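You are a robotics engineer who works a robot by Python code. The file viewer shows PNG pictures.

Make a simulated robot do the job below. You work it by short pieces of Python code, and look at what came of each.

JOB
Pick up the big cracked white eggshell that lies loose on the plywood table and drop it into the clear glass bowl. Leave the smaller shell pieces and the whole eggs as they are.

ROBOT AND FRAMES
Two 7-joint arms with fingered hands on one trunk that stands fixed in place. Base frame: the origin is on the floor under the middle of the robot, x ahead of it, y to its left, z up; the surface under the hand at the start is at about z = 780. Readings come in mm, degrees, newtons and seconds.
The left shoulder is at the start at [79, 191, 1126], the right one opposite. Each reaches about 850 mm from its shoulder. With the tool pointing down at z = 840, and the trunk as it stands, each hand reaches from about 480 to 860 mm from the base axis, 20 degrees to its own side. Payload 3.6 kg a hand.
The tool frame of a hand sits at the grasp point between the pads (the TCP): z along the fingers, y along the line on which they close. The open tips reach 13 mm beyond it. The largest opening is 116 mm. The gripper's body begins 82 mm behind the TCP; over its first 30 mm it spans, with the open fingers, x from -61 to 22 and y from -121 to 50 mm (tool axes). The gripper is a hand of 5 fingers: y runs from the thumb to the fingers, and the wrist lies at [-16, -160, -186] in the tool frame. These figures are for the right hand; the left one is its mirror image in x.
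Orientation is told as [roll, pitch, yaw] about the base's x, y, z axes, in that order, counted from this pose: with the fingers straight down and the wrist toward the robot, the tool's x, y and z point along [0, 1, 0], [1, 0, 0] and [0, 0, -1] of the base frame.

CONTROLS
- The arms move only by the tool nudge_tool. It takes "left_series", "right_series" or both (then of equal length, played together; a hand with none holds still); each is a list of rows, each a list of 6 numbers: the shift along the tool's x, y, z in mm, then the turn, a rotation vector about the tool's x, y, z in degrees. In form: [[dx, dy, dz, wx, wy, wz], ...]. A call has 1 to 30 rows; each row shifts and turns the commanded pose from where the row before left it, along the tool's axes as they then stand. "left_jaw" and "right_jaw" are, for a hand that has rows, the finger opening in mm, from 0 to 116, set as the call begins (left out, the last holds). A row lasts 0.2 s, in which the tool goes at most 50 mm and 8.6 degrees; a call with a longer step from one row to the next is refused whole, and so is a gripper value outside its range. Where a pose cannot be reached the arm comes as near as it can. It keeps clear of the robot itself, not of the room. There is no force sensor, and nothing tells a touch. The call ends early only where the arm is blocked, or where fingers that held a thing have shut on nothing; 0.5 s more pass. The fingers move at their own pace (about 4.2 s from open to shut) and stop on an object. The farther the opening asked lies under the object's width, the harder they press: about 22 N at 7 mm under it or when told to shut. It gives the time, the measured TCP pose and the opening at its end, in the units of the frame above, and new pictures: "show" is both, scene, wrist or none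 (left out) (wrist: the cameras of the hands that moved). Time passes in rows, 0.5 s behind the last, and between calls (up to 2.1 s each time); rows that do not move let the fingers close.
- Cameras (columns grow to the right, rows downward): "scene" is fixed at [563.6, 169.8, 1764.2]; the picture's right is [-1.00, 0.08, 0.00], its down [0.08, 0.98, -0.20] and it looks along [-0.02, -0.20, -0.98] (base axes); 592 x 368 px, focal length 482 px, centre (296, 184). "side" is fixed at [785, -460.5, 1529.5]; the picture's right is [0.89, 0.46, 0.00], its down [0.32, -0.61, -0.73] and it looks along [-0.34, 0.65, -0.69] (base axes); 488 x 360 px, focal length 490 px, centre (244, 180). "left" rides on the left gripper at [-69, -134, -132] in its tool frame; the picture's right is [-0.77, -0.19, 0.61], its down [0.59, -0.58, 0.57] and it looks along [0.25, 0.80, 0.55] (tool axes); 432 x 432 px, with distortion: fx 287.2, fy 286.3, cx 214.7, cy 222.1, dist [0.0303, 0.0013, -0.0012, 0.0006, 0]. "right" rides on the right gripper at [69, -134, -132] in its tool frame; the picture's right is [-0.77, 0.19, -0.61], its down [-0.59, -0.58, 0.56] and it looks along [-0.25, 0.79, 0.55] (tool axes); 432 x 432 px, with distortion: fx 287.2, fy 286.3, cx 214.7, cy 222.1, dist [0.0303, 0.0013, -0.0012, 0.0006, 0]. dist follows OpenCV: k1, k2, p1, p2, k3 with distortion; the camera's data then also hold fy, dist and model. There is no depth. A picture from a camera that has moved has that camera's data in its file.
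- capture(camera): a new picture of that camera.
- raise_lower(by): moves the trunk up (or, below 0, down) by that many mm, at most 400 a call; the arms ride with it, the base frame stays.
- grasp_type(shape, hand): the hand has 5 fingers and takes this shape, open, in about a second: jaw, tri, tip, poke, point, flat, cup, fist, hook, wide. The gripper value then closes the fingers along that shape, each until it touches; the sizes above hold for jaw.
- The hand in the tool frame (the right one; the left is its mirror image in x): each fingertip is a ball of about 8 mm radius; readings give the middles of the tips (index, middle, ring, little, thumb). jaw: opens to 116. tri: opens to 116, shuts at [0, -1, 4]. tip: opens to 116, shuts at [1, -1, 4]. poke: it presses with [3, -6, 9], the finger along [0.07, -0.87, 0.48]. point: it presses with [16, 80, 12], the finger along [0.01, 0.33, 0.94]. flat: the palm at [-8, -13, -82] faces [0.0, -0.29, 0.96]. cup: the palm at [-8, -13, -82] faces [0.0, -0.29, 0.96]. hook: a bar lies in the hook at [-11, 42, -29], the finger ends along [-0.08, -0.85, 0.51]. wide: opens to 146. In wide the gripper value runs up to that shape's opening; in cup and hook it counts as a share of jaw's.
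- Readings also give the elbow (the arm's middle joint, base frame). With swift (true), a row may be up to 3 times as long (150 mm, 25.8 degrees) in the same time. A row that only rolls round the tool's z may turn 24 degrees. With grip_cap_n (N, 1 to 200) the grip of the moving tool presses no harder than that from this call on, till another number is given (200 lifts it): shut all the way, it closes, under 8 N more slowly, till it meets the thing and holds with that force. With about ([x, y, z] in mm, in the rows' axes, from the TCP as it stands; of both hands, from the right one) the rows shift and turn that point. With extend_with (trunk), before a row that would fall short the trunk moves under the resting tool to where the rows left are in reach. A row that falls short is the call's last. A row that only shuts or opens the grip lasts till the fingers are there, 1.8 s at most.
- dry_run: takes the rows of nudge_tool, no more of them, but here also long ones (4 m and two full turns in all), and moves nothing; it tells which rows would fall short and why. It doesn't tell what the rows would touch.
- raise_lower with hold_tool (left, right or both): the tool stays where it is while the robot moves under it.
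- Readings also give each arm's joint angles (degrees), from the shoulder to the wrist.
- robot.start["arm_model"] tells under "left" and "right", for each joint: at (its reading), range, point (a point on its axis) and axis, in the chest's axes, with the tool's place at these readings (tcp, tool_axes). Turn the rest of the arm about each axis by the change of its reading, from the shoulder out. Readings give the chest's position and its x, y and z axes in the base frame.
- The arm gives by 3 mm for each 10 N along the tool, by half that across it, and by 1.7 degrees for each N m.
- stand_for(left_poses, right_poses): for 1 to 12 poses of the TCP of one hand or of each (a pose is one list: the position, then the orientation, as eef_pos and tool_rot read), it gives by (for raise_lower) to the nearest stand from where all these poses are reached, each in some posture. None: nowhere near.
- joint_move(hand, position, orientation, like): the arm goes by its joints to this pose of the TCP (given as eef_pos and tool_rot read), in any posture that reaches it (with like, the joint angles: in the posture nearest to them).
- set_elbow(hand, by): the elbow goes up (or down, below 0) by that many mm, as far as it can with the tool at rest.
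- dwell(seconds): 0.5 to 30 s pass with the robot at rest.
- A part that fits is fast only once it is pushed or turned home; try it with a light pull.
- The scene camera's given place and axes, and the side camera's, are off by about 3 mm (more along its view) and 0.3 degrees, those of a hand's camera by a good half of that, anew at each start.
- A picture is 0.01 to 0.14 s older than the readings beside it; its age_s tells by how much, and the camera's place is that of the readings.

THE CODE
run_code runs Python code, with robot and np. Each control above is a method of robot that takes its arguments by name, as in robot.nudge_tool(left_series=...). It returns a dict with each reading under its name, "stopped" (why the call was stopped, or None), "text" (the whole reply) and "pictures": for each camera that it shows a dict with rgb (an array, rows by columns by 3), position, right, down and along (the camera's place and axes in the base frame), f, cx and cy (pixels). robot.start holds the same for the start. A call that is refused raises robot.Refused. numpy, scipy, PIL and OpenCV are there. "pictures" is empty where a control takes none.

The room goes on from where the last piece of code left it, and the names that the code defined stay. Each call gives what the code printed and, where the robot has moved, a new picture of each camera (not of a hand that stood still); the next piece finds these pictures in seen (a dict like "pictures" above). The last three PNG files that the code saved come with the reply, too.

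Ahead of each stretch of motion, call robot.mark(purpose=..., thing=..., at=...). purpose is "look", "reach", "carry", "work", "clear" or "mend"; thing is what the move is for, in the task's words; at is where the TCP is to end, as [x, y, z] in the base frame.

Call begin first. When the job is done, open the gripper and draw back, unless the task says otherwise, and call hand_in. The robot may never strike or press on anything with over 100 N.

Request:
begin()

```text
The code runs in /workdir/runs/start0.
time_s: 0.0
left_eef_pos: [432.8, 248.3, 1104.1]
left_tool_rot: [0.0, 0.0, 0.0]
left_gripper_width: 116.0
left_shape: jaw
left_fingertips: [[-8.8, 66.2, 5.4], [9.7, 66.4, 5.1], [27.9, 65.6, 0.0], [44.0, 66.0, -20.2], [0.1, -66.8, 3.8]]
left_joint angles: [49.0, 69.0, 15.0, 139.3, 74.3, -114.5, 52.9]
left_elbow: [233.0, 457.0, 1078.2]
right_eef_pos: [510.2, -138.1, 1166.5]
right_tool_rot: [0.0, 0.0, 0.0]
right_gripper_width: 116.0
right_shape: jaw
right_fingertips: [[9.0, 66.1, 5.0], [-10.2, 66.1, 6.0], [-28.2, 65.8, 0.2], [-44.0, 66.1, -20.5], [0.1, -66.6, 5.5]]
right_joint angles: [85.6, 59.2, -22.0, 121.9, 66.1, -115.2, 62.0]
right_elbow: [333.3, -374.6, 1170.1]
trunk travel left (down, up): [-317.0, 445.0]
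chest position: [43.3, -0.2, 1124.2]
chest axes: [[0.9895, -0.0002, -0.1443], [0.0002, 1.0, -0.0001], [0.1443, 0.0001, 0.9895]]
at 0 s; pictures: scene, right, left, side
```

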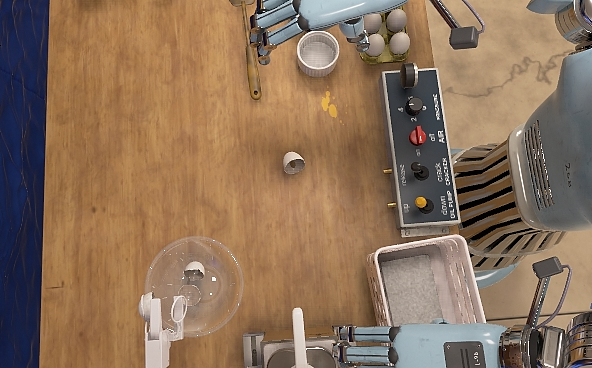

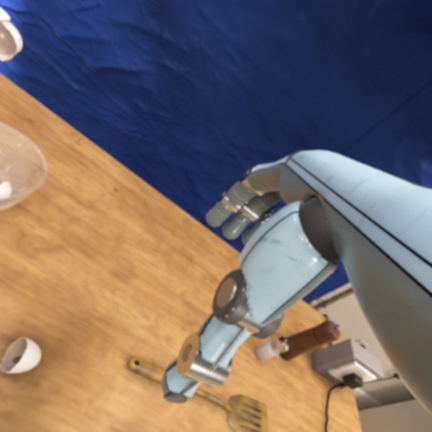

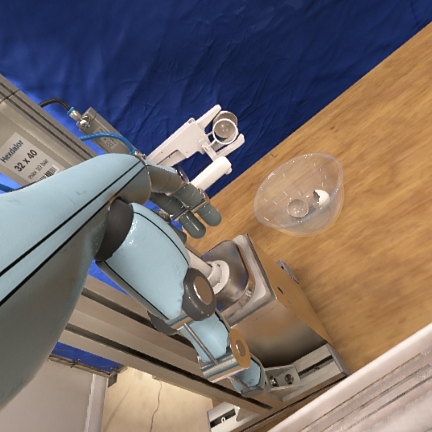

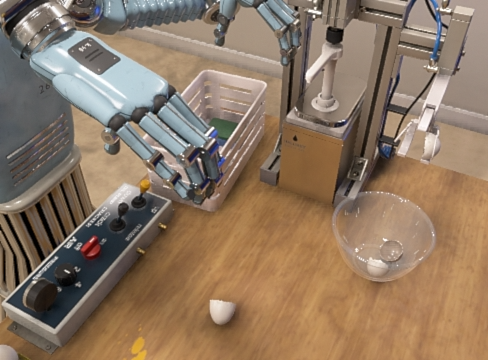

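```python
from PIL import Image
import cv2, json
print(robot.start.keys())
P=robot.start['pictures']
for k,v in P.items():
    print(k,{a:(b if a!='rgb' else b.shape) for a,b in v.items()})
print(robot.start['arm_model'])
def up(im,box,s,name):
    x0,y0,x1,y1=box
    Image.fromarray(np.asarray(im,dtype=np.uint8)[y0:y1,x0:x1]).resize(((x1-x0)*s,(y1-y0)*s),Image.BICUBIC).save(name)
up(P['scene']['rgb'],(0,0,592,368),3,'scene.png')
up(P['side']['rgb'],(0,0,488,360),3,'side.png')
up(P['left']['rgb'],(0,0,432,432),3,'left.png')
```

```text
dict_keys(['stopped', 'text', 'time_s', 'left_eef_pos', 'left_tool_rot', 'left_gripper_width', 'left_shape', 'left_fingertips', 'left_joint angles', 'left_elbow', 'right_eef_pos', 'right_tool_rot', 'right_gripper_width', 'right_shape', 'right_fingertips', 'right_joint angles', 'right_elbow', 'trunk travel left (down, up)', 'chest position', 'chest axes', 'pictures', 'arm_model'])
scene {'position': array([ 563.6,  169.8, 1764.2]), 'right': array([-0.997 ,  0.0775,  0.    ]), 'down': array([ 0.076 ,  0.9771, -0.1986]), 'along': array([-0.0154, -0.198 , -0.9801]), 'f': 482.0, 'cx': 296.0, 'cy': 184.0, 'age_s': 0.041, 'rgb': (368, 592, 3)}
right {'position': array([ 374.4,  -68.6, 1300. ]), 'right': array([ 0.1868, -0.7682,  0.6124]), 'down': array([-0.5771, -0.5904, -0.5643]), 'along': array([ 0.795 , -0.248 , -0.5536]), 'f': 287.2, 'cx': 214.7, 'cy': 222.1, 'fy': 286.3, 'dist': array([ 0.0303,  0.0013, -0.0012,  0.0006,  0.    ]), 'model': 'radial', 'age_s': 0.031, 'rgb': (432, 432, 3)}
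left {'position': array([ 300. ,  177.1, 1236.1]), 'right': array([-0.1883, -0.7686, -0.6114]), 'down': array([-0.576 ,  0.5906, -0.5652]), 'along': array([ 0.7954,  0.2458, -0.5539]), 'f': 287.2, 'cx': 214.7, 'cy': 222.1, 'fy': 286.3, 'dist': array([ 0.0303,  0.0013, -0.0012,  0.0006,  0.    ]), 'model': 'radial', 'age_s': 0.036, 'rgb': (432, 432, 3)}
side {'position': array([ 785. , -460.5, 1529.5]), 'right': array([0.8873, 0.4611, 0.    ]), 'down': array([ 0.3167, -0.6094, -0.7268]), 'along': array([-0.3352,  0.645 , -0.6868]), 'f': 490.2, 'cx': 244.0, 'cy': 180.0, 'age_s': 0.029, 'rgb': (360, 488, 3)}
{'left': {'at': [49.01, 68.95, 14.96, 139.25, 74.28, -114.48, 52.92], 'range': [[-66.0, 170.0], [-23.0, 147.0], [-147.0, 147.0], [2.0, 144.0], [-164.0, 164.0], [-115.0, 115.0], [-172.0, 172.0]], 'point': [[19.6, 124.5, 0.1], [34.8, 190.5, 6.7], [78.5, 271.9, -7.8], [194.5, 459.0, -16.4], [210.3, 406.4, 63.1], [202.4, 264.2, 197.6], [248.2, 264.2, 167.0]], 'axis': [[0.0001, -0.9553, -0.2956], [0.6557, -0.2231, 0.7213], [-0.4672, -0.8704, 0.1555], [0.7423, -0.4817, -0.4659], [0.0403, 0.7261, -0.6864], [-0.4428, -0.6028, -0.6637], [-0.8319, 0.0001, 0.5549]], 'slides': [False, False, False, False, False, False, False], 'tcp': [387.7, 248.0, 36.3], 'tool_axes': [[0.0002, 1.0, 0.0], [0.9895, -0.0002, 0.1443], [0.1443, 0.0, -0.9895]]}, 'right': {'at': [85.63, 59.22, -22.02, 121.86, 66.09, -115.16, 62.04], 'range': [[-66.0, 170.0], [-23.0, 147.0], [-147.0, 147.0], [2.0, 144.0], [-164.0, 164.0], [-115.0, 115.0], [-172.0, 172.0]], 'point': [[19.6, -124.7, 0.1], [39.6, -187.2, 17.8], [109.0, -248.7, 31.3], [280.1, -376.5, 85.5], [292.4, -310.8, 155.4], [269.2, -154.2, 270.7], [314.9, -154.2, 240.2]], 'axis': [[-0.0001, -0.9554, 0.2954], [-0.076, -0.2946, -0.9526], [0.7406, -0.6564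, 0.1439], [-0.5905, -0.5335, 0.6056], [-0.1186, 0.7996, 0.5888], [0.4905, -0.4684, 0.7349], [0.8318, 0.0003, -0.555]], 'slides': [False, False, False, False, False, False, False], 'tcp': [454.5, -138.0, 109.4], 'tool_axes': [[-0.0006, 1.0, -0.0003], [0.9896, 0.0006, 0.1441], [0.1441, -0.0002, -0.9896]]}}
at 0 s; pictures: scene.png, side.png, left.png
```

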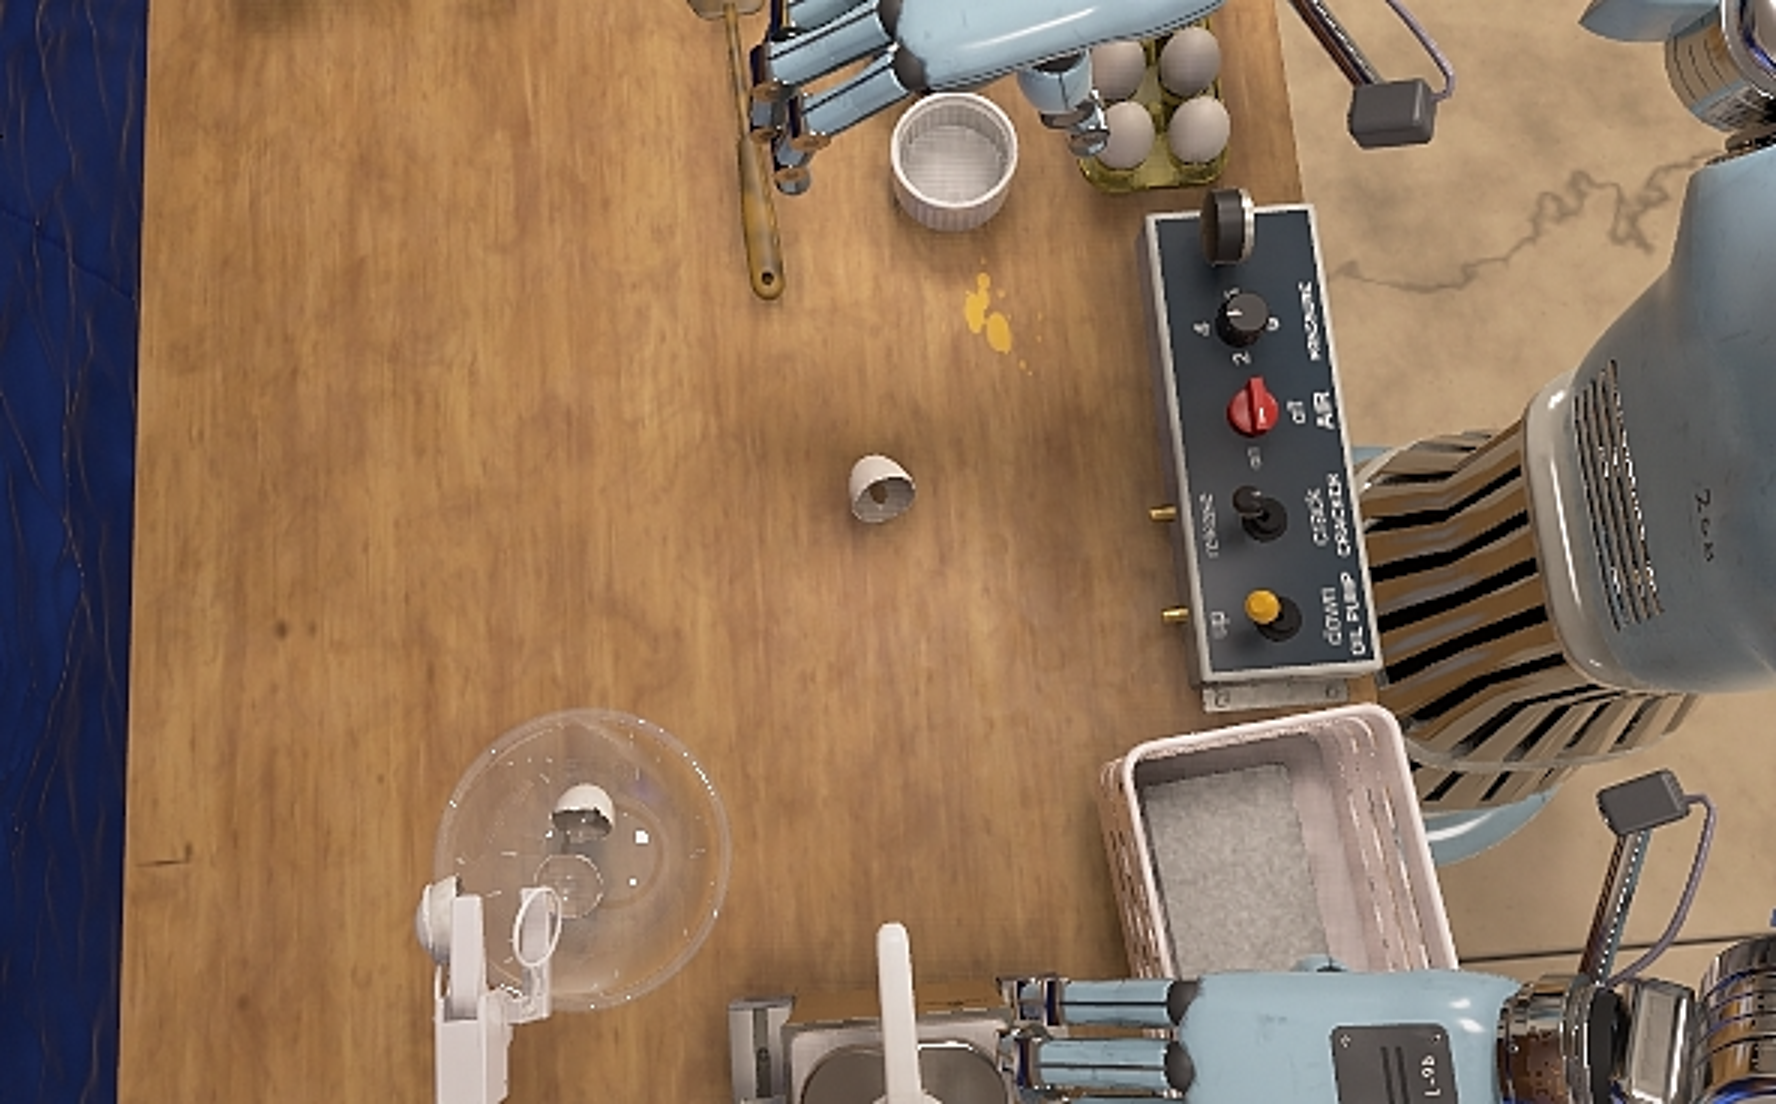

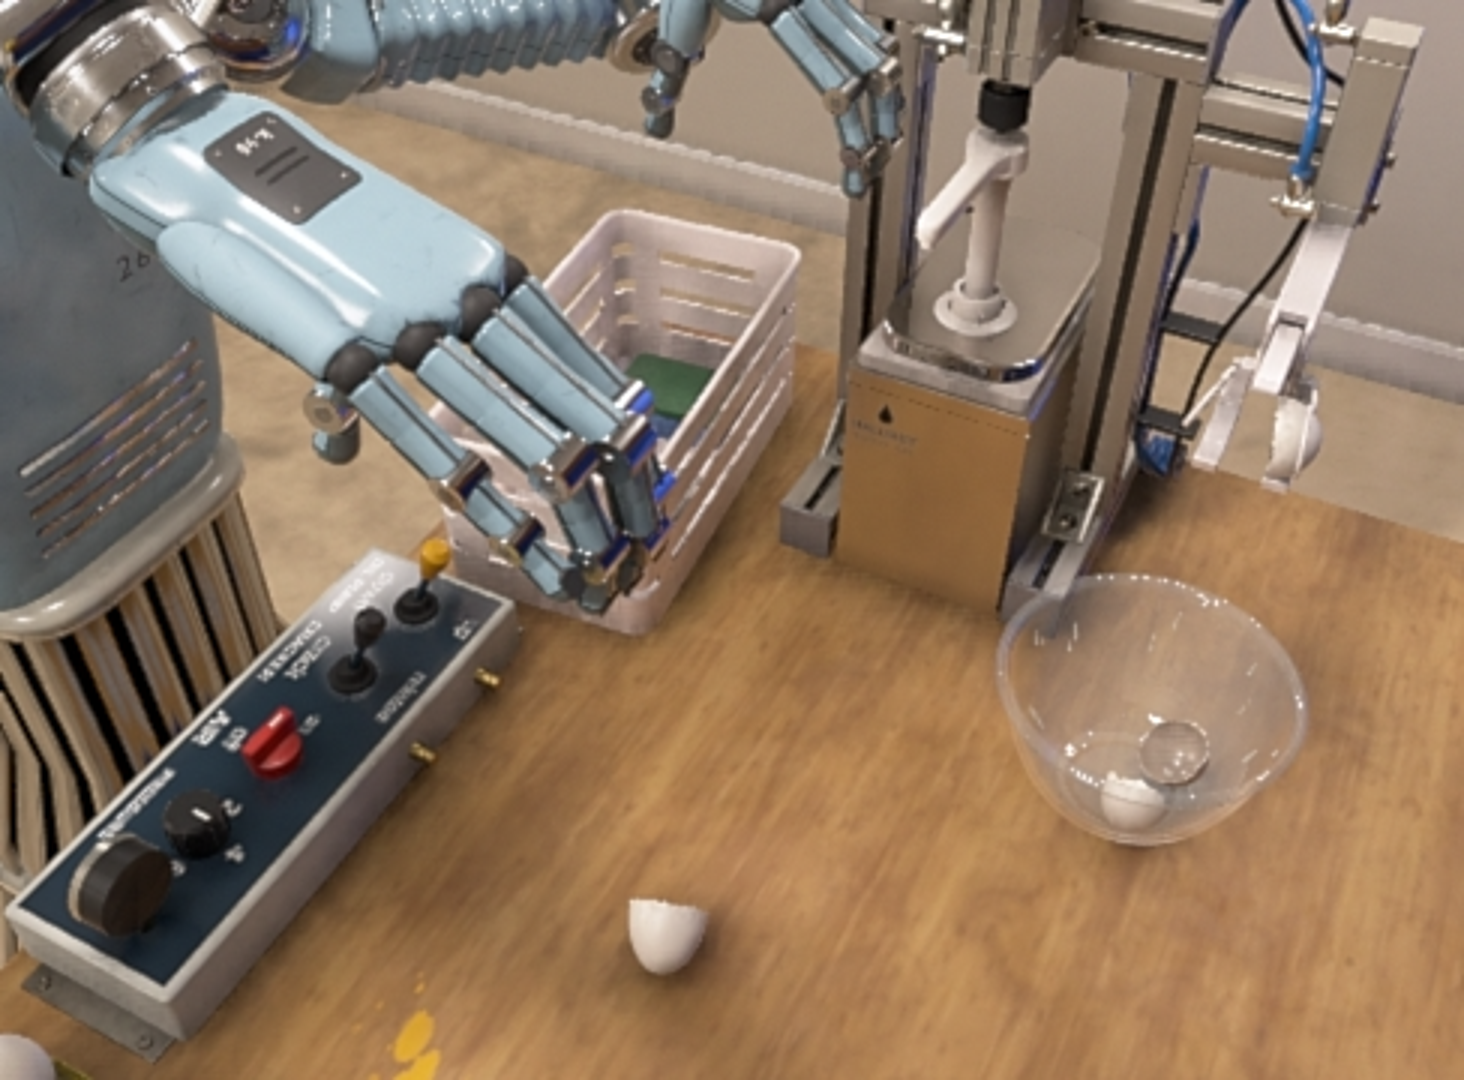

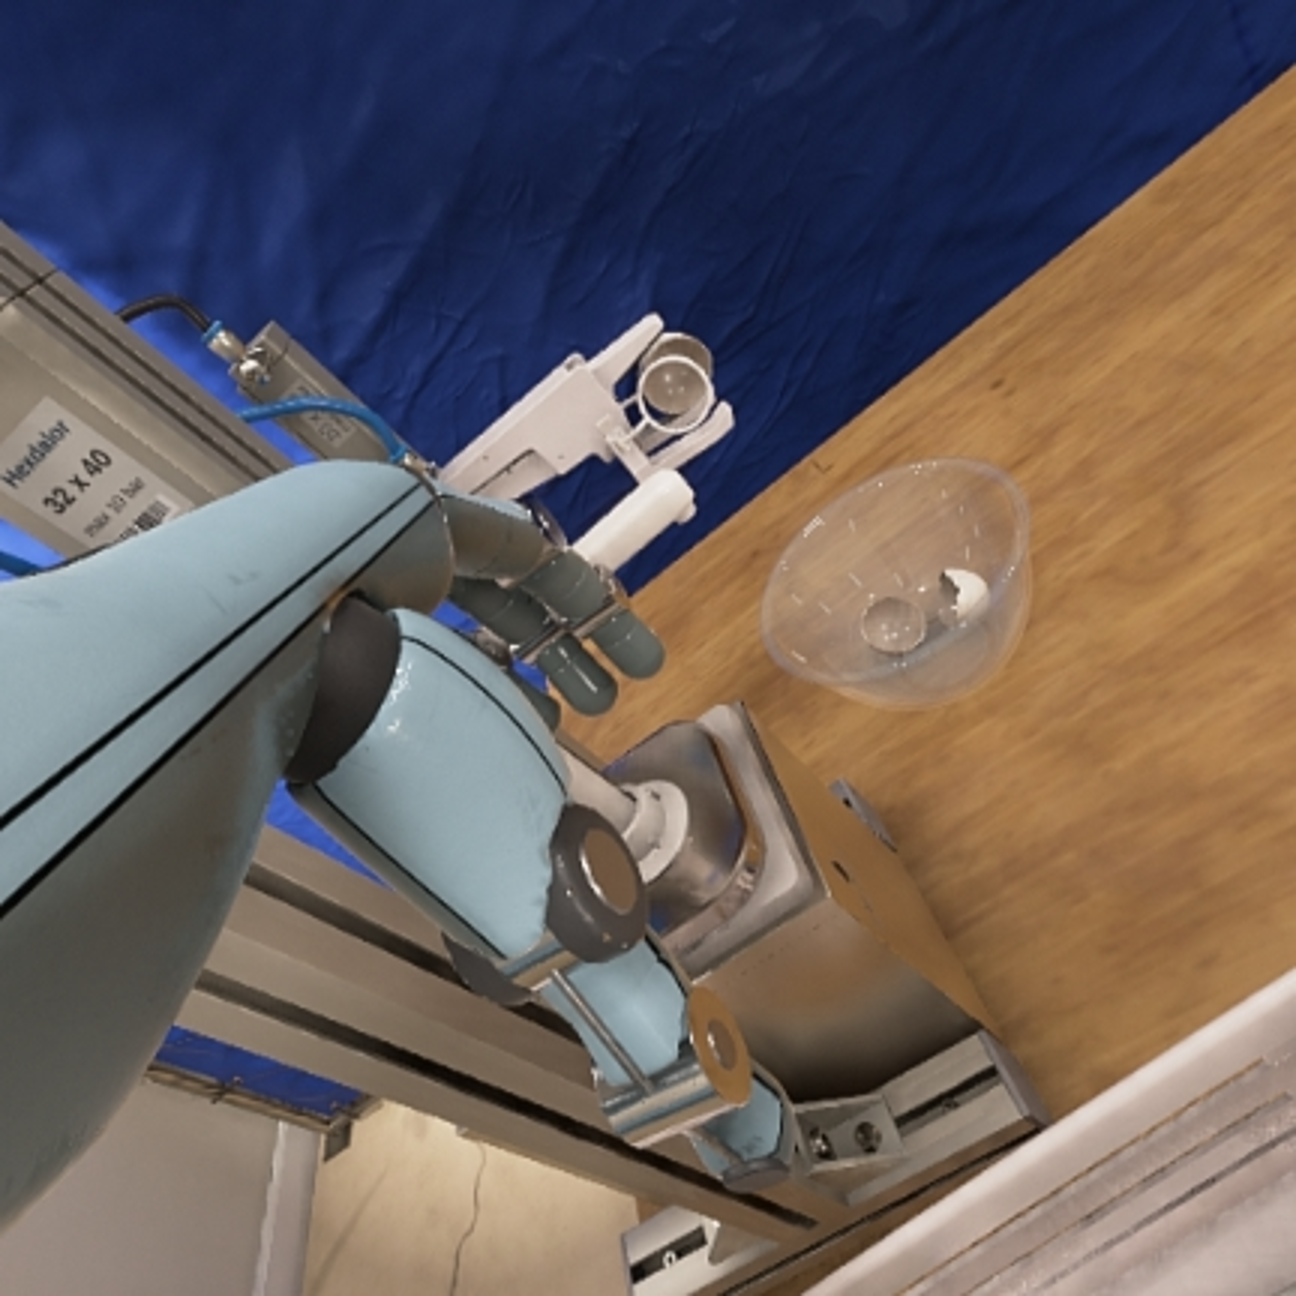

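```python
def ray(c,u,v):
    if 'dist' in c:
        K=np.array([[c['f'],0,c['cx']],[0,c['fy'],c['cy']],[0,0,1]])
        x,y=cv2.undistortPoints(np.array([[[u,v]]],float),K,np.array(c['dist']))[0,0]
    else:
        x,y=(u-c['cx'])/c['f'],(v-c['cy'])/c['f']
    d=x*np.array(c['right'])+y*np.array(c['down'])+np.array(c['along'])
    return np.array(c['position']),d/np.linalg.norm(d)
def proj(c,p):
    p=np.atleast_2d(np.array(p,float))-c['position']
    q=np.stack([p@c['right'],p@c['down'],p@c['along']],1)
    x,y=q[:,0]/q[:,2],q[:,1]/q[:,2]
    if 'dist' in c:
        k1,k2,p1,p2,k3=c['dist']; r2=x*x+y*y; s=1+k1*r2+k2*r2**2+k3*r2**3
        x,y=x*s+2*p1*x*y+p2*(r2+2*x*x), y*s+p1*(r2+2*y*y)+2*p2*x*y
    return np.stack([c['cx']+c['f']*x,c['cy']+c.get('fy',c['f'])*y],1)
def tri(*rs):
    A=np.zeros((3,3));b=np.zeros(3)
    for o,d in rs:
        M=np.eye(3)-np.outer(d,d);A+=M;b+=M@o
    p=np.linalg.solve(A,b)
    return p.round(1),[round(float(np.linalg.norm(np.cross(p-o,d))),1) for o,d in rs]
def onz(c,u,v,z):
    o,d=ray(c,u,v);return (o+d*(z-o[2])/d[2]).round(1)
S,D,L,R=P['scene'],P['side'],P['left'],P['right']
print('shell',tri(ray(S,293.5,162.5),ray(D,222,310),ray(R,20,356)))
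print('bowl shell',tri(ray(S,194.3,269.5),ray(D,377.5,267),ray(L,321,199)))
print('bowl rim',tri(ray(S,194,286),ray(D,383.5,229)))
print('cracker shell',tri(ray(S,146,306),ray(D,432,144),ray(L,225,124)))
print('nozzle',tri(ray(S,297,310),ray(D,308,79),ray(L,228,167)))
def crop(im,c,r,s):
    x0,y0=c[0]-r,c[1]-r
    return np.array(Image.fromarray(np.asarray(im,dtype=np.uint8)).crop((x0,y0,x0+2*r,y0+2*r)).resize((2*r*s,2*r*s),Image.BICUBIC))
Image.fromarray(np.hstack([crop(S['rgb'],(294,163),24,12),crop(D['rgb'],(222,312),24,12),crop(R['rgb'],(22,356),24,12)])).save('shell.png')
up(P['right']['rgb'],(0,0,432,432),3,'right.png')
```

```text
shell (array([544.8, -72.5, 792.6]), [5.2, 3.5, 2.0])
bowl shell (array([755.7, 128.9, 804.5]), [5.3, 4.0, 1.9])
bowl rim (array([744.6, 162. , 870.6]), [4.2, 4.2])
cracker shell (array([ 775. ,  186.6, 1054.6]), [4.8, 3.9, 3.2])
nozzle (array([ 561. ,  205.6, 1099.1]), [4.3, 4.0, 0.7])
at 0 s; pictures: shell.png, right.png
```

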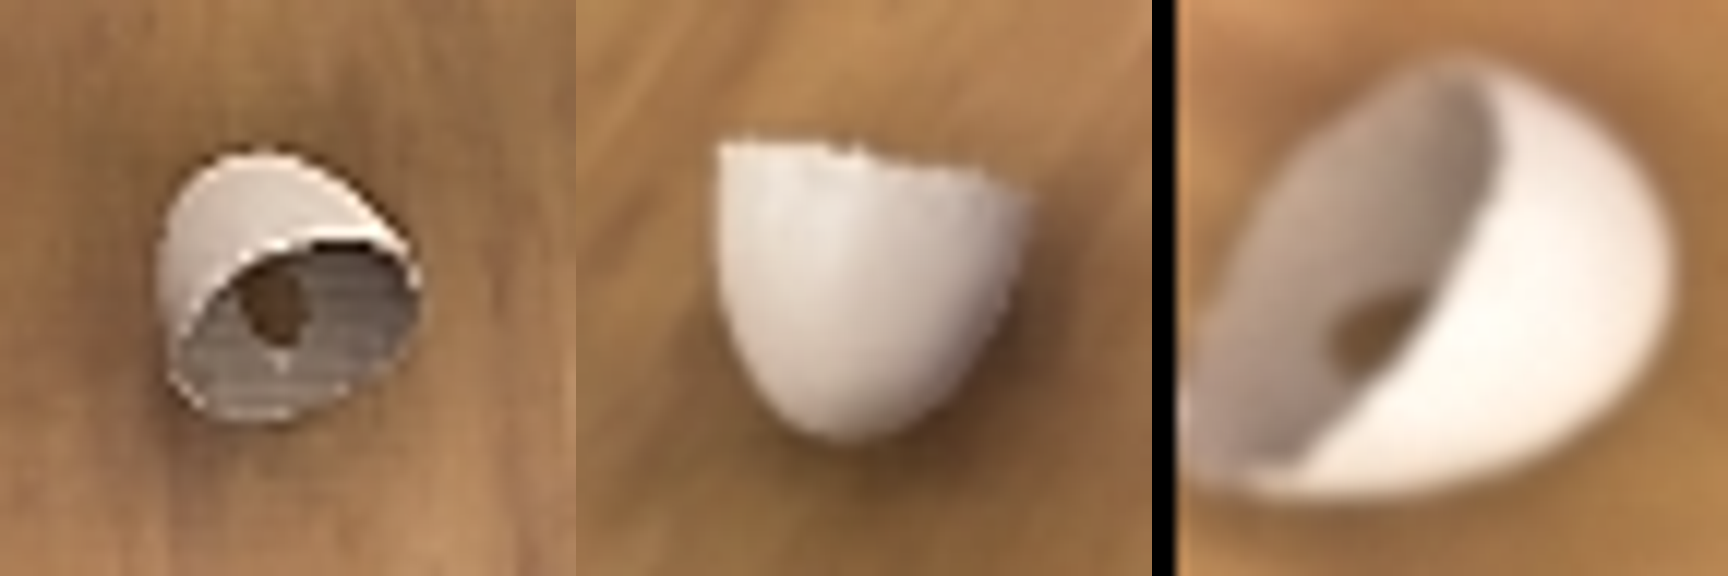

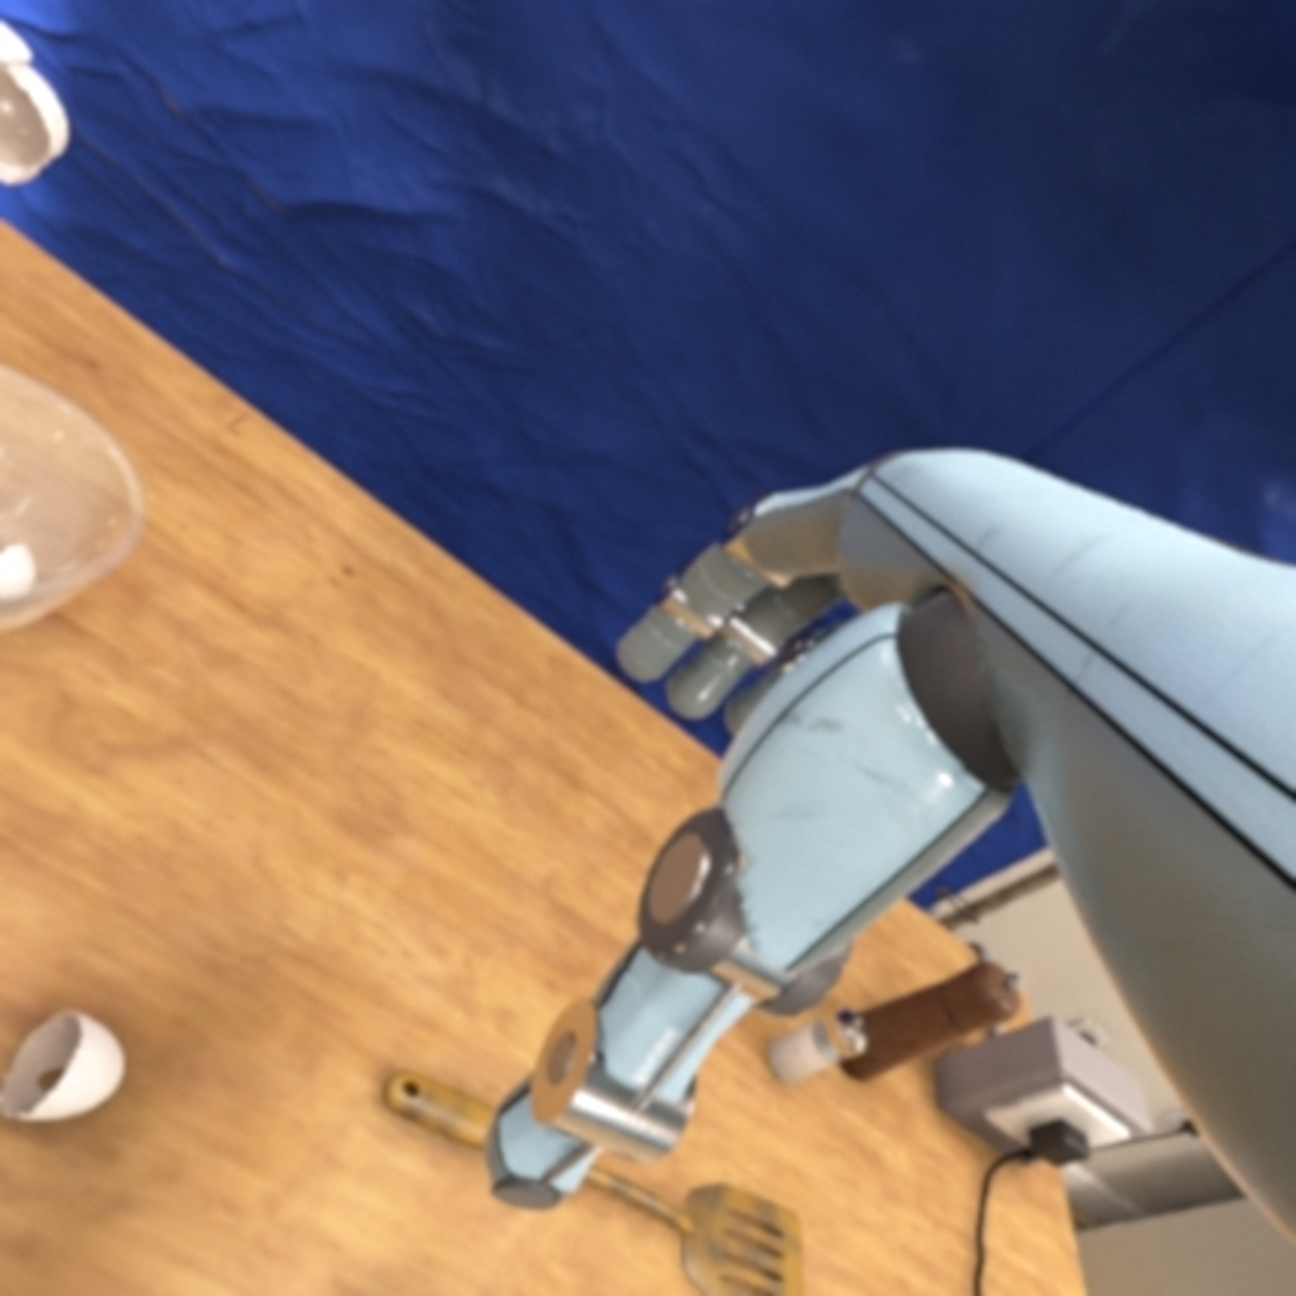

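```python
from scipy.spatial.transform import Rotation as Rot
from scipy.optimize import least_squares
cams={'S':S,'D':D,'L':L,'R':R}
obs={
 'knot':{'S':(281,630),'R':(348,571),'L':(997,384)},
 'knot2':{'S':(187,860),'R':(243,421),'L':(820,467)},
 'hole':{'S':(767,277),'R':(411,1085)},
 'yolk':{'S':(998,332),'D':(414,1036)},
 'b1':{'S':(1152,513),'D':(431,757)},
 'b2':{'S':(1164,614),'D':(494,684)},
 'yk':{'S':(1262,606),'D':(435,553)},
 'bsh':{'S':(583,810),'D':(1133,801),'L':(963,598)},
 'blob':{'S':(569,886),'D':(1175,751),'L':(893,625)},
 'noz':{'S':(892,935),'D':(927,228),'L':(678,492)},
}
tiles=[]
for k,o in obs.items():
    row=[]
    for c in 'SDLR':
        if c in o:
            u,v=np.array(o[c])/3
            cc=(int(u),int(v)); t=crop(cams[c]['rgb'],cc,10,8).copy()
            cv2.drawMarker(t,(int((u-cc[0]+10)*8),int((v-cc[1]+10)*8)),(0,255,0),cv2.MARKER_CROSS,10,1)
        else: t=np.zeros((160,160,3),np.uint8)
        row.append(t)
    tiles.append(np.vstack(row))
Image.fromarray(np.hstack(tiles)).save('lm.png')
R0=np.array([[0,1,0],[1,0,0],[0,0,-1]],float).T
def Rm(rpy): return Rot.from_euler('xyz',rpy,degrees=True).as_matrix()@R0
def rpy_of(M): return Rot.from_matrix(M@R0.T).as_euler('xyz',degrees=True)
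st=robot.start
ims=[]
for c in 'SD':
    im=np.array(Image.fromarray(cams[c]['rgb']).resize((cams[c]['rgb'].shape[1]*3,cams[c]['rgb'].shape[0]*3),Image.BICUBIC))
    for h in ('left','right'):
        tips=np.array(st[h+'_fingertips'])@Rm(st[h+'_tool_rot']).T+st[h+'_eef_pos']
        for t,p in zip(tips,proj(cams[c],tips)):
            r=8*cams[c]['f']/((t-cams[c]['position'])@cams[c]['along'])
            cv2.circle(im,tuple((p*3).round().astype(int).tolist()),int(r*3),(0,255,0),1)
    Image.fromarray(im).save(c+'_tips.png')
```

```text
at 0 s; pictures: lm.png, S_tips.png, D_tips.png
```

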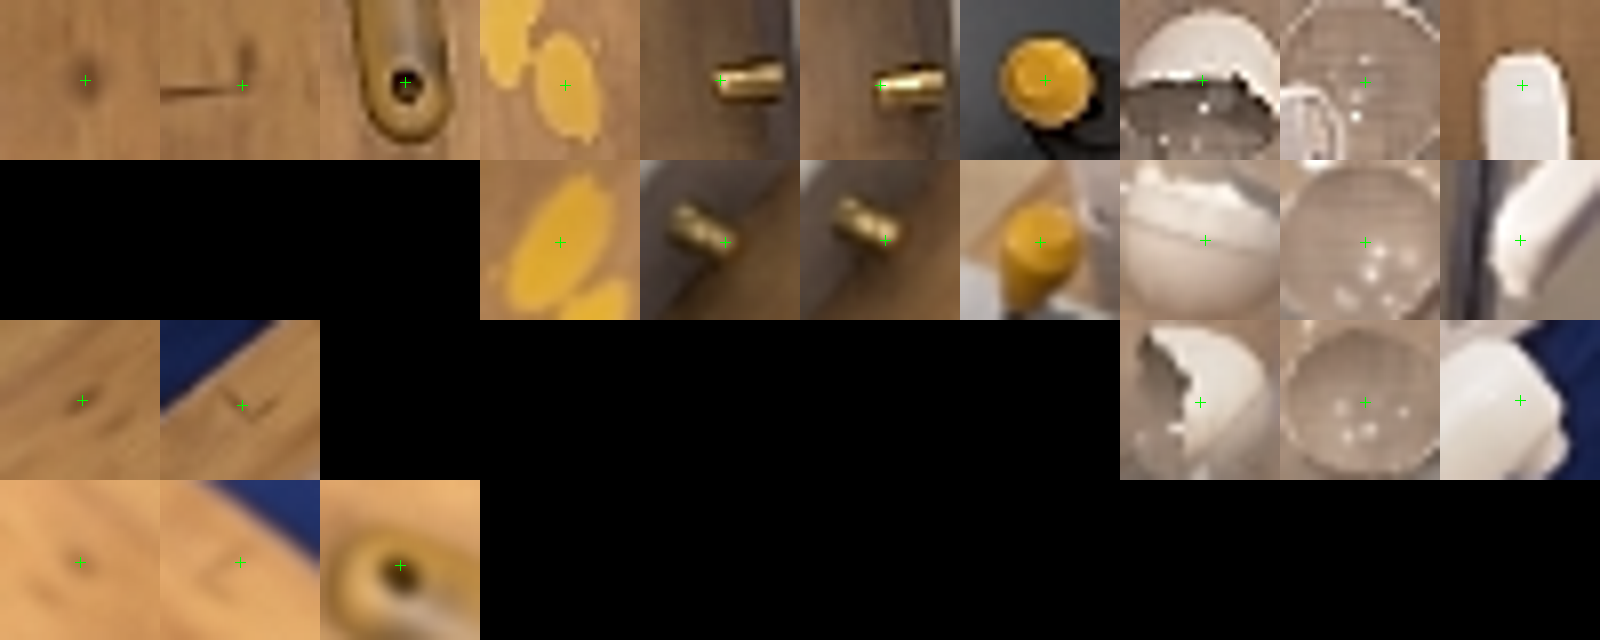

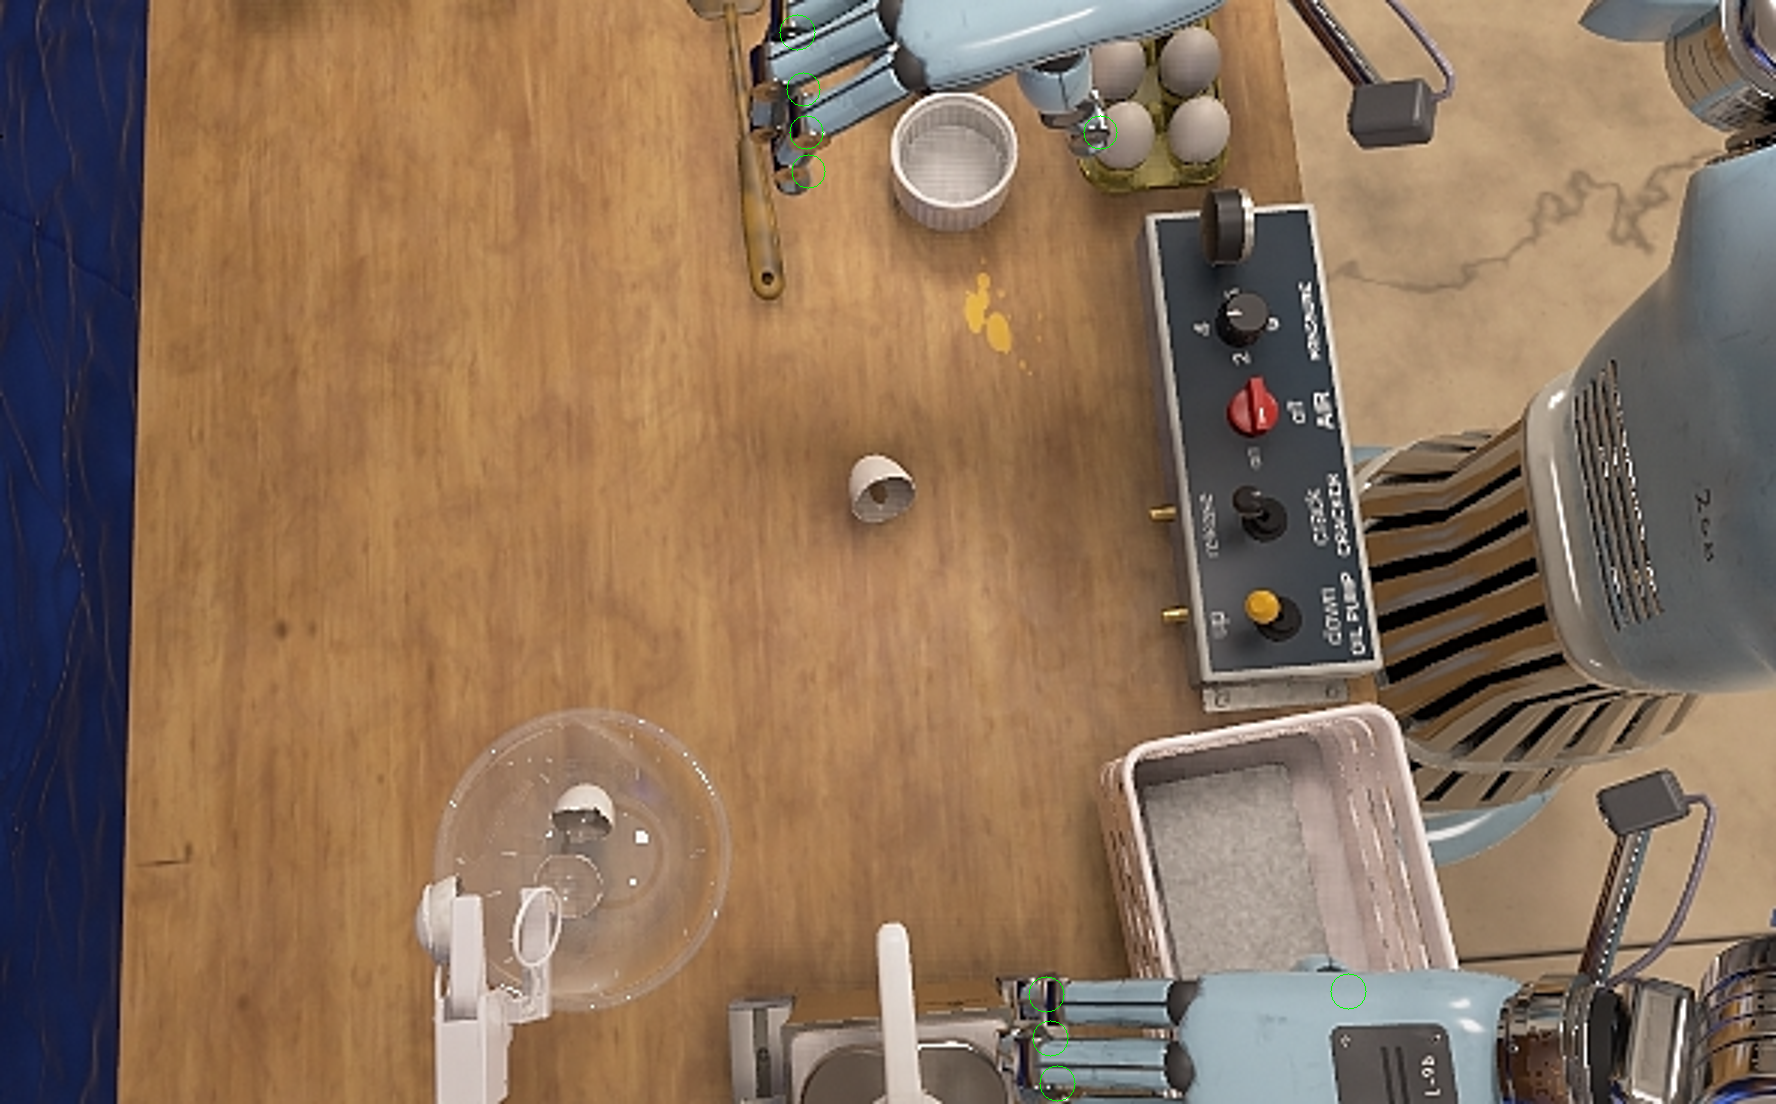

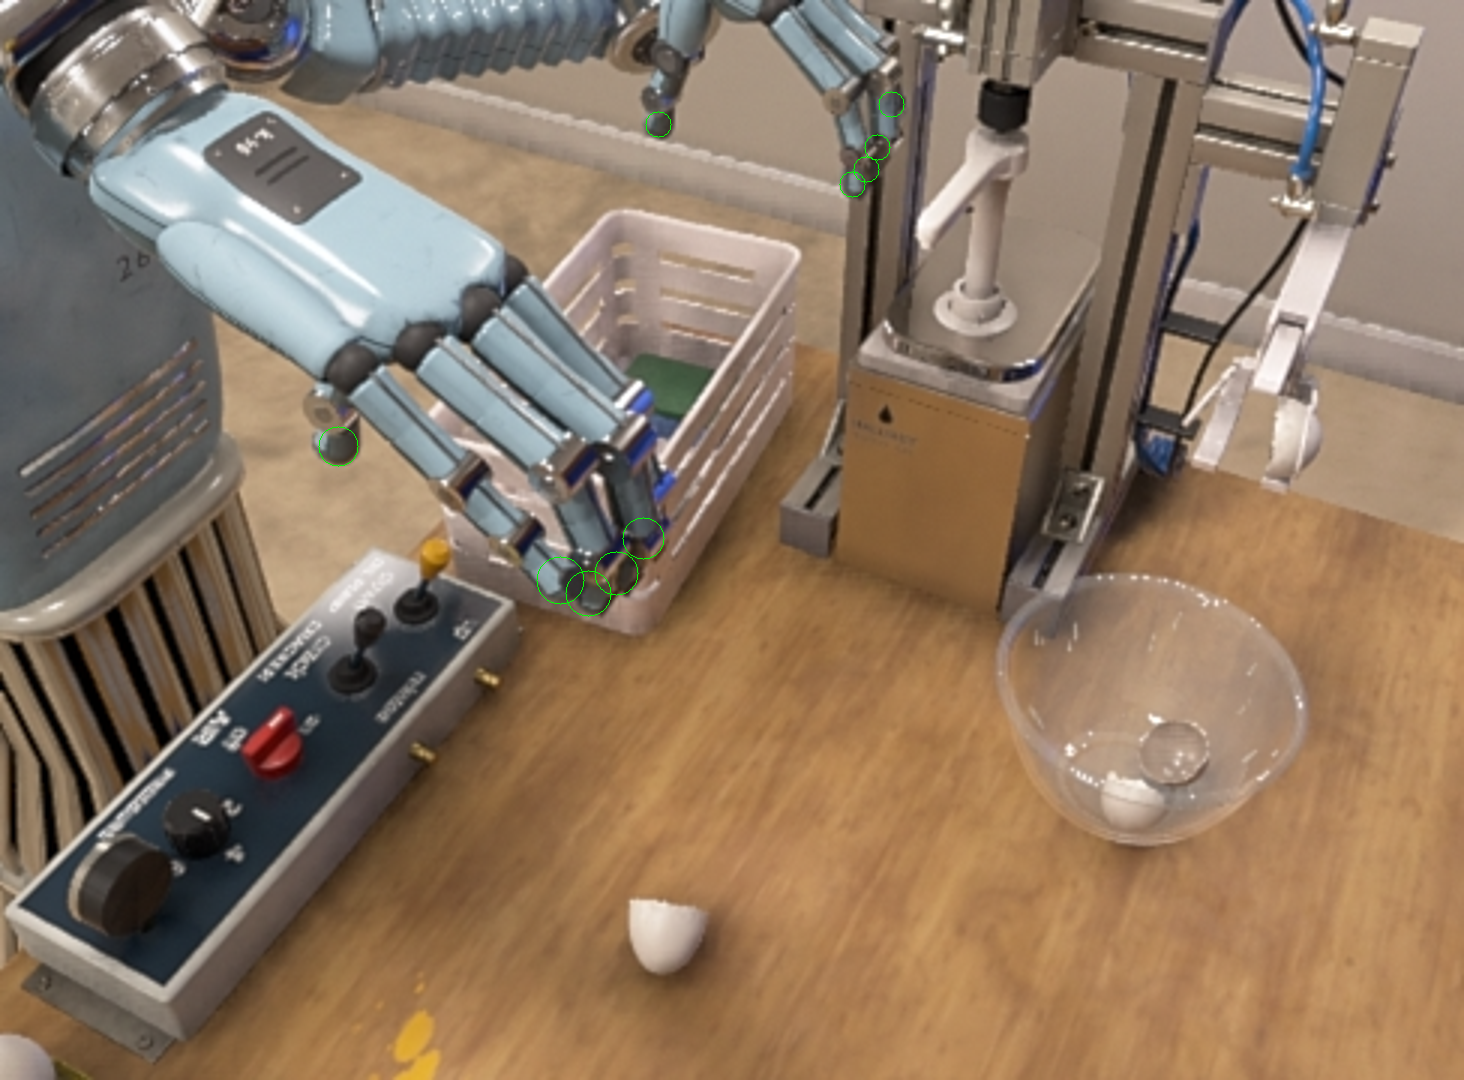

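```python
obs={
 'knot':{'S':(281,630),'R':(348,571),'L':(997,384)},
 'knot2':{'S':(189,861),'R':(244,419),'L':(823,472)},
 'hole':{'S':(767.5,278),'R':(411.5,1088)},
 'yolk':{'S':(998.5,332.5),'D':(414,1036)},
 'b1':{'S':(1152,514),'D':(430,756)},
 'b2':{'S':(1164,615),'D':(494,681)},
 'yk':{'S':(1262,606),'D':(435,553)},
 'blob':{'S':(569,886),'D':(1175,751),'L':(893,625)},
}
sil={'S':np.array([(262,150),(215,163),(180,195),(160,250),(158,300),(166,350),(180,395),(215,418),(260,422),(320,405),(375,375),(410,330),(423,285),(408,245),(370,212),(320,170)])/12+[270,139],
'D':(np.array([(718,145),(715,230),(725,310),(755,385),(800,430),(850,442),(900,428),(950,382),(995,305),(1025,240),(1033,195),(780,140),(850,150),(920,168),(980,175)])-[576,0])/12+[198,288],
'R':(np.array([(1465,58),(1540,85),(1610,140),(1660,205),(1676,270),(1660,350),(1600,420),(1520,465),(1420,492),(1320,500),(1230,492),(1190,380),(1230,275),(1290,175),(1370,100)])-[1152,0])/12+[-2,332]}
rimo={'S':np.array([(185,330),(220,280),(270,248),(320,236),(370,237)])/12+[270,139],
'R':(np.array([(1500,110),(1503,170),(1470,250),(1430,320),(1370,395),(1300,465)])-[1152,0])/12+[-2,332]}
from scipy.spatial import ConvexHull
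def shell_pts(s,n=48):
    c=s[:3];az,el=np.radians(s[3:5]);a,b,h=s[5:8]
    ax=np.array([np.cos(az)*np.cos(el),np.sin(az)*np.cos(el),np.sin(el)])
    e1=np.array([np.sin(az),-np.cos(az),0]);e2=np.cross(ax,e1)
    th=np.linspace(0,2*np.pi,n,endpoint=False);ring=np.outer(np.cos(th),e1)+np.outer(np.sin(th),e2)
    ph=np.linspace(-np.pi/2,np.arcsin(h/b),20)
    return np.vstack([c+ax*b*np.sin(p)+ring*a*np.cos(p) for p in ph])
def adj(c,d):
    c=dict(c);M=Rot.from_rotvec(np.radians(d[3:])).as_matrix()
    c['position']=c['position']+d[:3]
    for k in('right','down','along'):c[k]=M@c[k]
    return c
def polyd(q,poly):
    a=poly;b=np.roll(poly,-1,0);out=[]
    for p in q:
        t=np.clip(((p-a)*(b-a)).sum(1)/((b-a)**2).sum(1),0,1)
        out.append(np.linalg.norm(a+t[:,None]*(b-a)-p,axis=1).min())
    return np.array(out)
def tipsof(st,h): return np.array(st[h+'_fingertips'])@Rm(st[h+'_tool_rot']).T+st[h+'_eef_pos']
known=[('D',tipsof(st,'right')[4],(337,445)),('D',tipsof(st,'left')[4],(658,124)),('D',tipsof(st,'left')[0],(855,184)),
 ('R',tipsof(st,'right')[0],(644,655)),('R',tipsof(st,'right')[1],(692,693)),('L',tipsof(st,'left')[0],(638,653)),('L',tipsof(st,'left')[1],(591,690))]
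names=list(obs)
def unpack(x):
    C={k:adj(cams[k],x[6*i:6*i+6]) for i,k in enumerate('SDLR')}
    return C,x[24:32],x[32],x[33:].reshape(-1,3)
def res(x):
    C,s,zt,X=unpack(x);r=[]
    for i,k in enumerate('SDLR'):
        w=1 if k in 'SD' else .6
        r+=list(x[6*i:6*i+3]/(3*w))+list(x[6*i+3:6*i+6]/(.3*w))
    for n,p in zip(names,X):
        for c,uv in obs[n].items(): r+=list((proj(C[c],p)[0]-np.array(uv)/3)/.4)
        if n in('knot','knot2','yolk'): r.append((p[2]-zt)/.3)
    r.append((zt-780)/3)
    for c,p,uv in known: r+=list((proj(C[c],p)[0]-np.array(uv)/3)/1.0)
    sp=shell_pts(s)
    r.append((sp[:,2].min()-zt+.5)/1)
    for c,q in sil.items():
        uv=proj(C[c],sp);H=ConvexHull(uv).equations
        r+=list((q@H[:,:2].T+H[:,2]).max(1)/.6)
        if c in rimo: r+=list(polyd(rimo[c],uv[-48:])/.6)
    return np.array(r)
X0=np.array([tri(*[ray(cams[c],*(np.array(uv)/3)) for c,uv in obs[n].items()])[0] for n in names])
x0=np.r_[np.zeros(24),545,-68,800,113,35,22,32,4,780,X0.ravel()]
f=least_squares(res,x0)
C,s,zt,X=unpack(f.x)
np.set_printoptions(suppress=True,precision=2,linewidth=150)
print(f.cost,len(f.fun));print(f.x[:24].reshape(4,6));print('shell',s,'table',zt);print(dict(zip(names,X.round(1).tolist())))
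sp=shell_pts(s);print(sp.min(0),sp.max(0))
print(np.sqrt(np.diag(np.linalg.inv(f.jac.T@f.jac)))[24:33])
rb={'S':np.array([(590,708),(731,855),(436,845),(690,755),(690,960),(590,1010),(490,748)])/3,
'D':np.array([(997,665),(1120,573),(1307,715),(1230,605),(1040,595),(1270,785)])/3,
'L':np.array([(762,620),(945,457),(1030,520),(820,515),(800,678)])/3}
def rres(p):
    th=np.linspace(0,2*np.pi,120);ring=p[:3]+p[3]*np.c_[np.cos(th),np.sin(th),0*th][:-1]
    return np.concatenate([polyd(q,proj(C[c],ring)) for c,q in rb.items()])
g=least_squares(rres,[745,162,870,90]);bowl=g.x;print('bowl',bowl,g.fun)
def T(**k): return tri(*[ray(C[c],*(np.array(uv)/3)) for c,uv in k.items()])
print('cr shell',T(S=(438,918),D=(1297,432),L=(675,368)))
print('cr ring',T(S=(537,925),L=(676,393)))
print('cr tip a',T(D=(1205,465),L=(727,412)))
print('cr top',T(S=(467,898),D=(1268,388),L=(655,318)))
print('noz',T(S=(892,935),D=(927,228),L=(678,492)))
print('gauge',T(S=(1228,226),D=(122,885)))
print('box corner',T(D=(1030,415),L=(742,703)))
print('basket corner',T(S=(1128,755),D=(640,500)))
```

```text
66.88063784381471 138
[[-4.75 -1.86  8.39 -0.09  0.25 -0.3 ]
 [-0.96 -0.44 -0.35 -0.04  0.11 -0.11]
 [-2.76  1.94 -0.99 -0.05  0.11 -0.17]
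 [ 4.14 -1.2  -2.72 -0.23  0.42  0.27]]
shell [536.01 -62.43 805.99 108.13  23.45  23.16  41.94  -4.76] table 781.0498838152394
{'knot': [959.2, -12.1, 781.0], 'knot2': [1023.9, 137.5, 781.2], 'hole': [607.4, -235.8, 800.1], 'yolk': [445.3, -188.2, 781.1], 'b1': [355.0, -40.8, 806.7], 'b2': [355.1, 29.4, 805.6], 'yk': [313.2, 41.7, 892.5], 'blob': [763.6, 175.0, 806.5]}
[ 515.31 -100.71  778.97] [561.23 -55.31 825.21]
[1.53 3.68 2.15 0.93 0.96 0.55 4.29 4.12 1.69]
bowl [739.36 158.15 875.52  89.39] [0.37 0.1  0.48 0.98 0.09 0.06 0.14 0.23 0.52 0.89 0.61 0.19 0.42 0.2  0.6  0.21 0.04 0.45]
cr shell (array([ 772.3,  184.5, 1054. ]), [2.5, 2.6, 2.7])
cr ring (array([ 726.1,  190.7, 1058.7]), [0.4, 0.4])
cr tip a (array([ 733.7,  176.1, 1027.8]), [1.0, 1.0])
cr top (array([ 752. ,  175.5, 1085.2]), [0.9, 0.8, 1.6])
noz (array([ 557. ,  206.4, 1102.6]), [0.5, 1.0, 1.2])
gauge (array([ 294.6, -220.1,  865.7]), [1.2, 1.2])
box corner (array([617.7, 257.3, 959. ]), [1.6, 1.6])
basket corner (array([410.8, 127. , 909.5]), [1.9, 1.9])
at 0 s; pictures: none, as the robot has not moved
```

```python
print(np.round(f.fun,1))
def rings(c,cen,r,s,rs):
    im=crop(c['rgb'],cen,r,s).copy()
    im=np.clip((im.astype(float)-140)*1.6+140,0,255).astype(np.uint8)
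    raw=im.copy()
    th=np.linspace(0,2*np.pi,60)
    for rr,z in rs:
        uv=(proj(c,np.c_[bowl[0]+rr*np.cos(th),bowl[1]+rr*np.sin(th),z+0*th])-np.array(cen)+r)*s
        for p in uv: cv2.circle(im,(int(p[0]),int(p[1])),1,(0,255,0),-1)
    return np.vstack([raw,im])
rs=[(89.4,875.5),(40,781),(60,800),(74,830)]
Image.fromarray(np.hstack([rings(C['S'],(194,286),56,5,rs),rings(C['D'],(384,236),56,5,rs),rings(C['L'],(299,195),56,5,rs)])).save('bowl.png')
from scipy.interpolate import PchipInterpolator
def rows_from(poses):
    rows=[]
    for a,b in zip(poses[:-1],poses[1:]):
        A,B=Rm(a[3:]),Rm(b[3:])
        rows.append(np.r_[A.T@(b[:3]-a[:3]),Rot.from_matrix(A.T@B).as_rotvec(degrees=True)].round(3).tolist())
    return rows
def path(wps,n,ease=.6):
    w=np.array(wps,float);d=np.diff(w,axis=0)
    l=np.r_[0,np.cumsum(np.hypot(np.linalg.norm(d[:,:3],axis=1),3*np.linalg.norm(d[:,3:],axis=1)))]
    t=np.linspace(0,1,n+1);t=(1-ease)*t+ease*(3*t**2-2*t**3)
    return PchipInterpolator(l/l[-1],w)(t)
cur=np.r_[st['right_eef_pos'],st['right_tool_rot']]
pre=np.array([541,-77,860,0,0,18.])
gr=np.array([541,-77,803,0,0,18.])
for yaw in (55,70,85):
    r=robot.dry_run(right_series=rows_from(np.array([cur,pre,gr,[560,-55,900,0,0,22],[690,80,925,0,0,yaw-8],[714,160,820,0,0,yaw]])))
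    print(yaw,r['text'])
```

```text
[-1.6 -0.6  2.8 -0.3  0.8 -1.  -0.3 -0.1 -0.1 -0.1  0.4 -0.4 -1.5  1.1 -0.5 -0.3  0.6 -0.9  2.3 -0.7 -1.5 -1.3  2.3  1.5  1.6  1.6  3.4 -1.2  0.2
  0.6 -0.2 -3.  -0.5 -5.   4.2  0.1 -1.5  0.6  0.1  0.4  0.3  0.1 -0.4  0.6 -0.5  0.1  0.1  0.8 -0.5  0.8  0.2  0.8 -0.5  0.9  0.2 -0.3  0.2 -0.3
 -0.1  0.  -0.4  0.5 -0.4  0.3  0.4  0.3  1.1  0.6  0.2 -0.1 -0.6 -0.1  0.7 -0.1  0.7  0.9 -0.1  0.7 -0.7  0.4 -1.6  0.  -0.3 -0.1  0.   0.1  0.2
  0.6  0.6  0.6  0.2  0.5 -0.2 -0.1  0.4 -0.7 -0.3  0.2  0.6  0.8  0.3  0.1 -0.2 -0.9 -0.7 -0.6 -0.6 -0.4  0.1 -0.  -0.3  0.5  0.4  0.  -0.4 -1.3
 -0.2 -0.6  0.3  0.   0.3  0.2  0.6  0.8  0.9  0.7  0.6  0.2 -0.2 -0.2  0.4 -0.4  1.2  0.2  0.3  0.3  0.6  0.2]
55 every row is in reach
right fingertips at the last pose, as now bent (base frame): [[743.0, 220.0, 816.0], [759.0, 209.0, 816.0], [773.0, 198.0, 821.0], [787.0, 189.0, 841.0], [674.0, 105.0, 817.0]]
70 right hand would fall short: row 5 (row 5: the arm is stretched; short by 45.0 mm and 3.0 degrees; the last pose is in reach with the trunk moved by -200.0 mm; with extend_with the robot looks for a place from which the rows are in reach)
right fingertips at the last pose, as now bent (base frame): [[727.0, 225.0, 816.0], [745.0, 219.0, 816.0], [761.0, 213.0, 821.0], [777.0, 207.0, 841.0], [690.0, 97.0, 817.0]]
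85 right hand would fall short: row 5 (row 5: the arm is stretched; short by 112.0 mm and 6.0 degrees; the last pose is in reach with the trunk moved by -150.0 mm; with extend_with the robot looks for a place from which the rows are in reach)
right fingertips at the last pose, as now bent (base frame): [[709.0, 227.0, 816.0], [728.0, 225.0, 816.0], [746.0, 224.0, 821.0], [762.0, 222.0, 841.0], [707.0, 94.0, 817.0]]
at 0 s; pictures: scene, side, bowl.png
```

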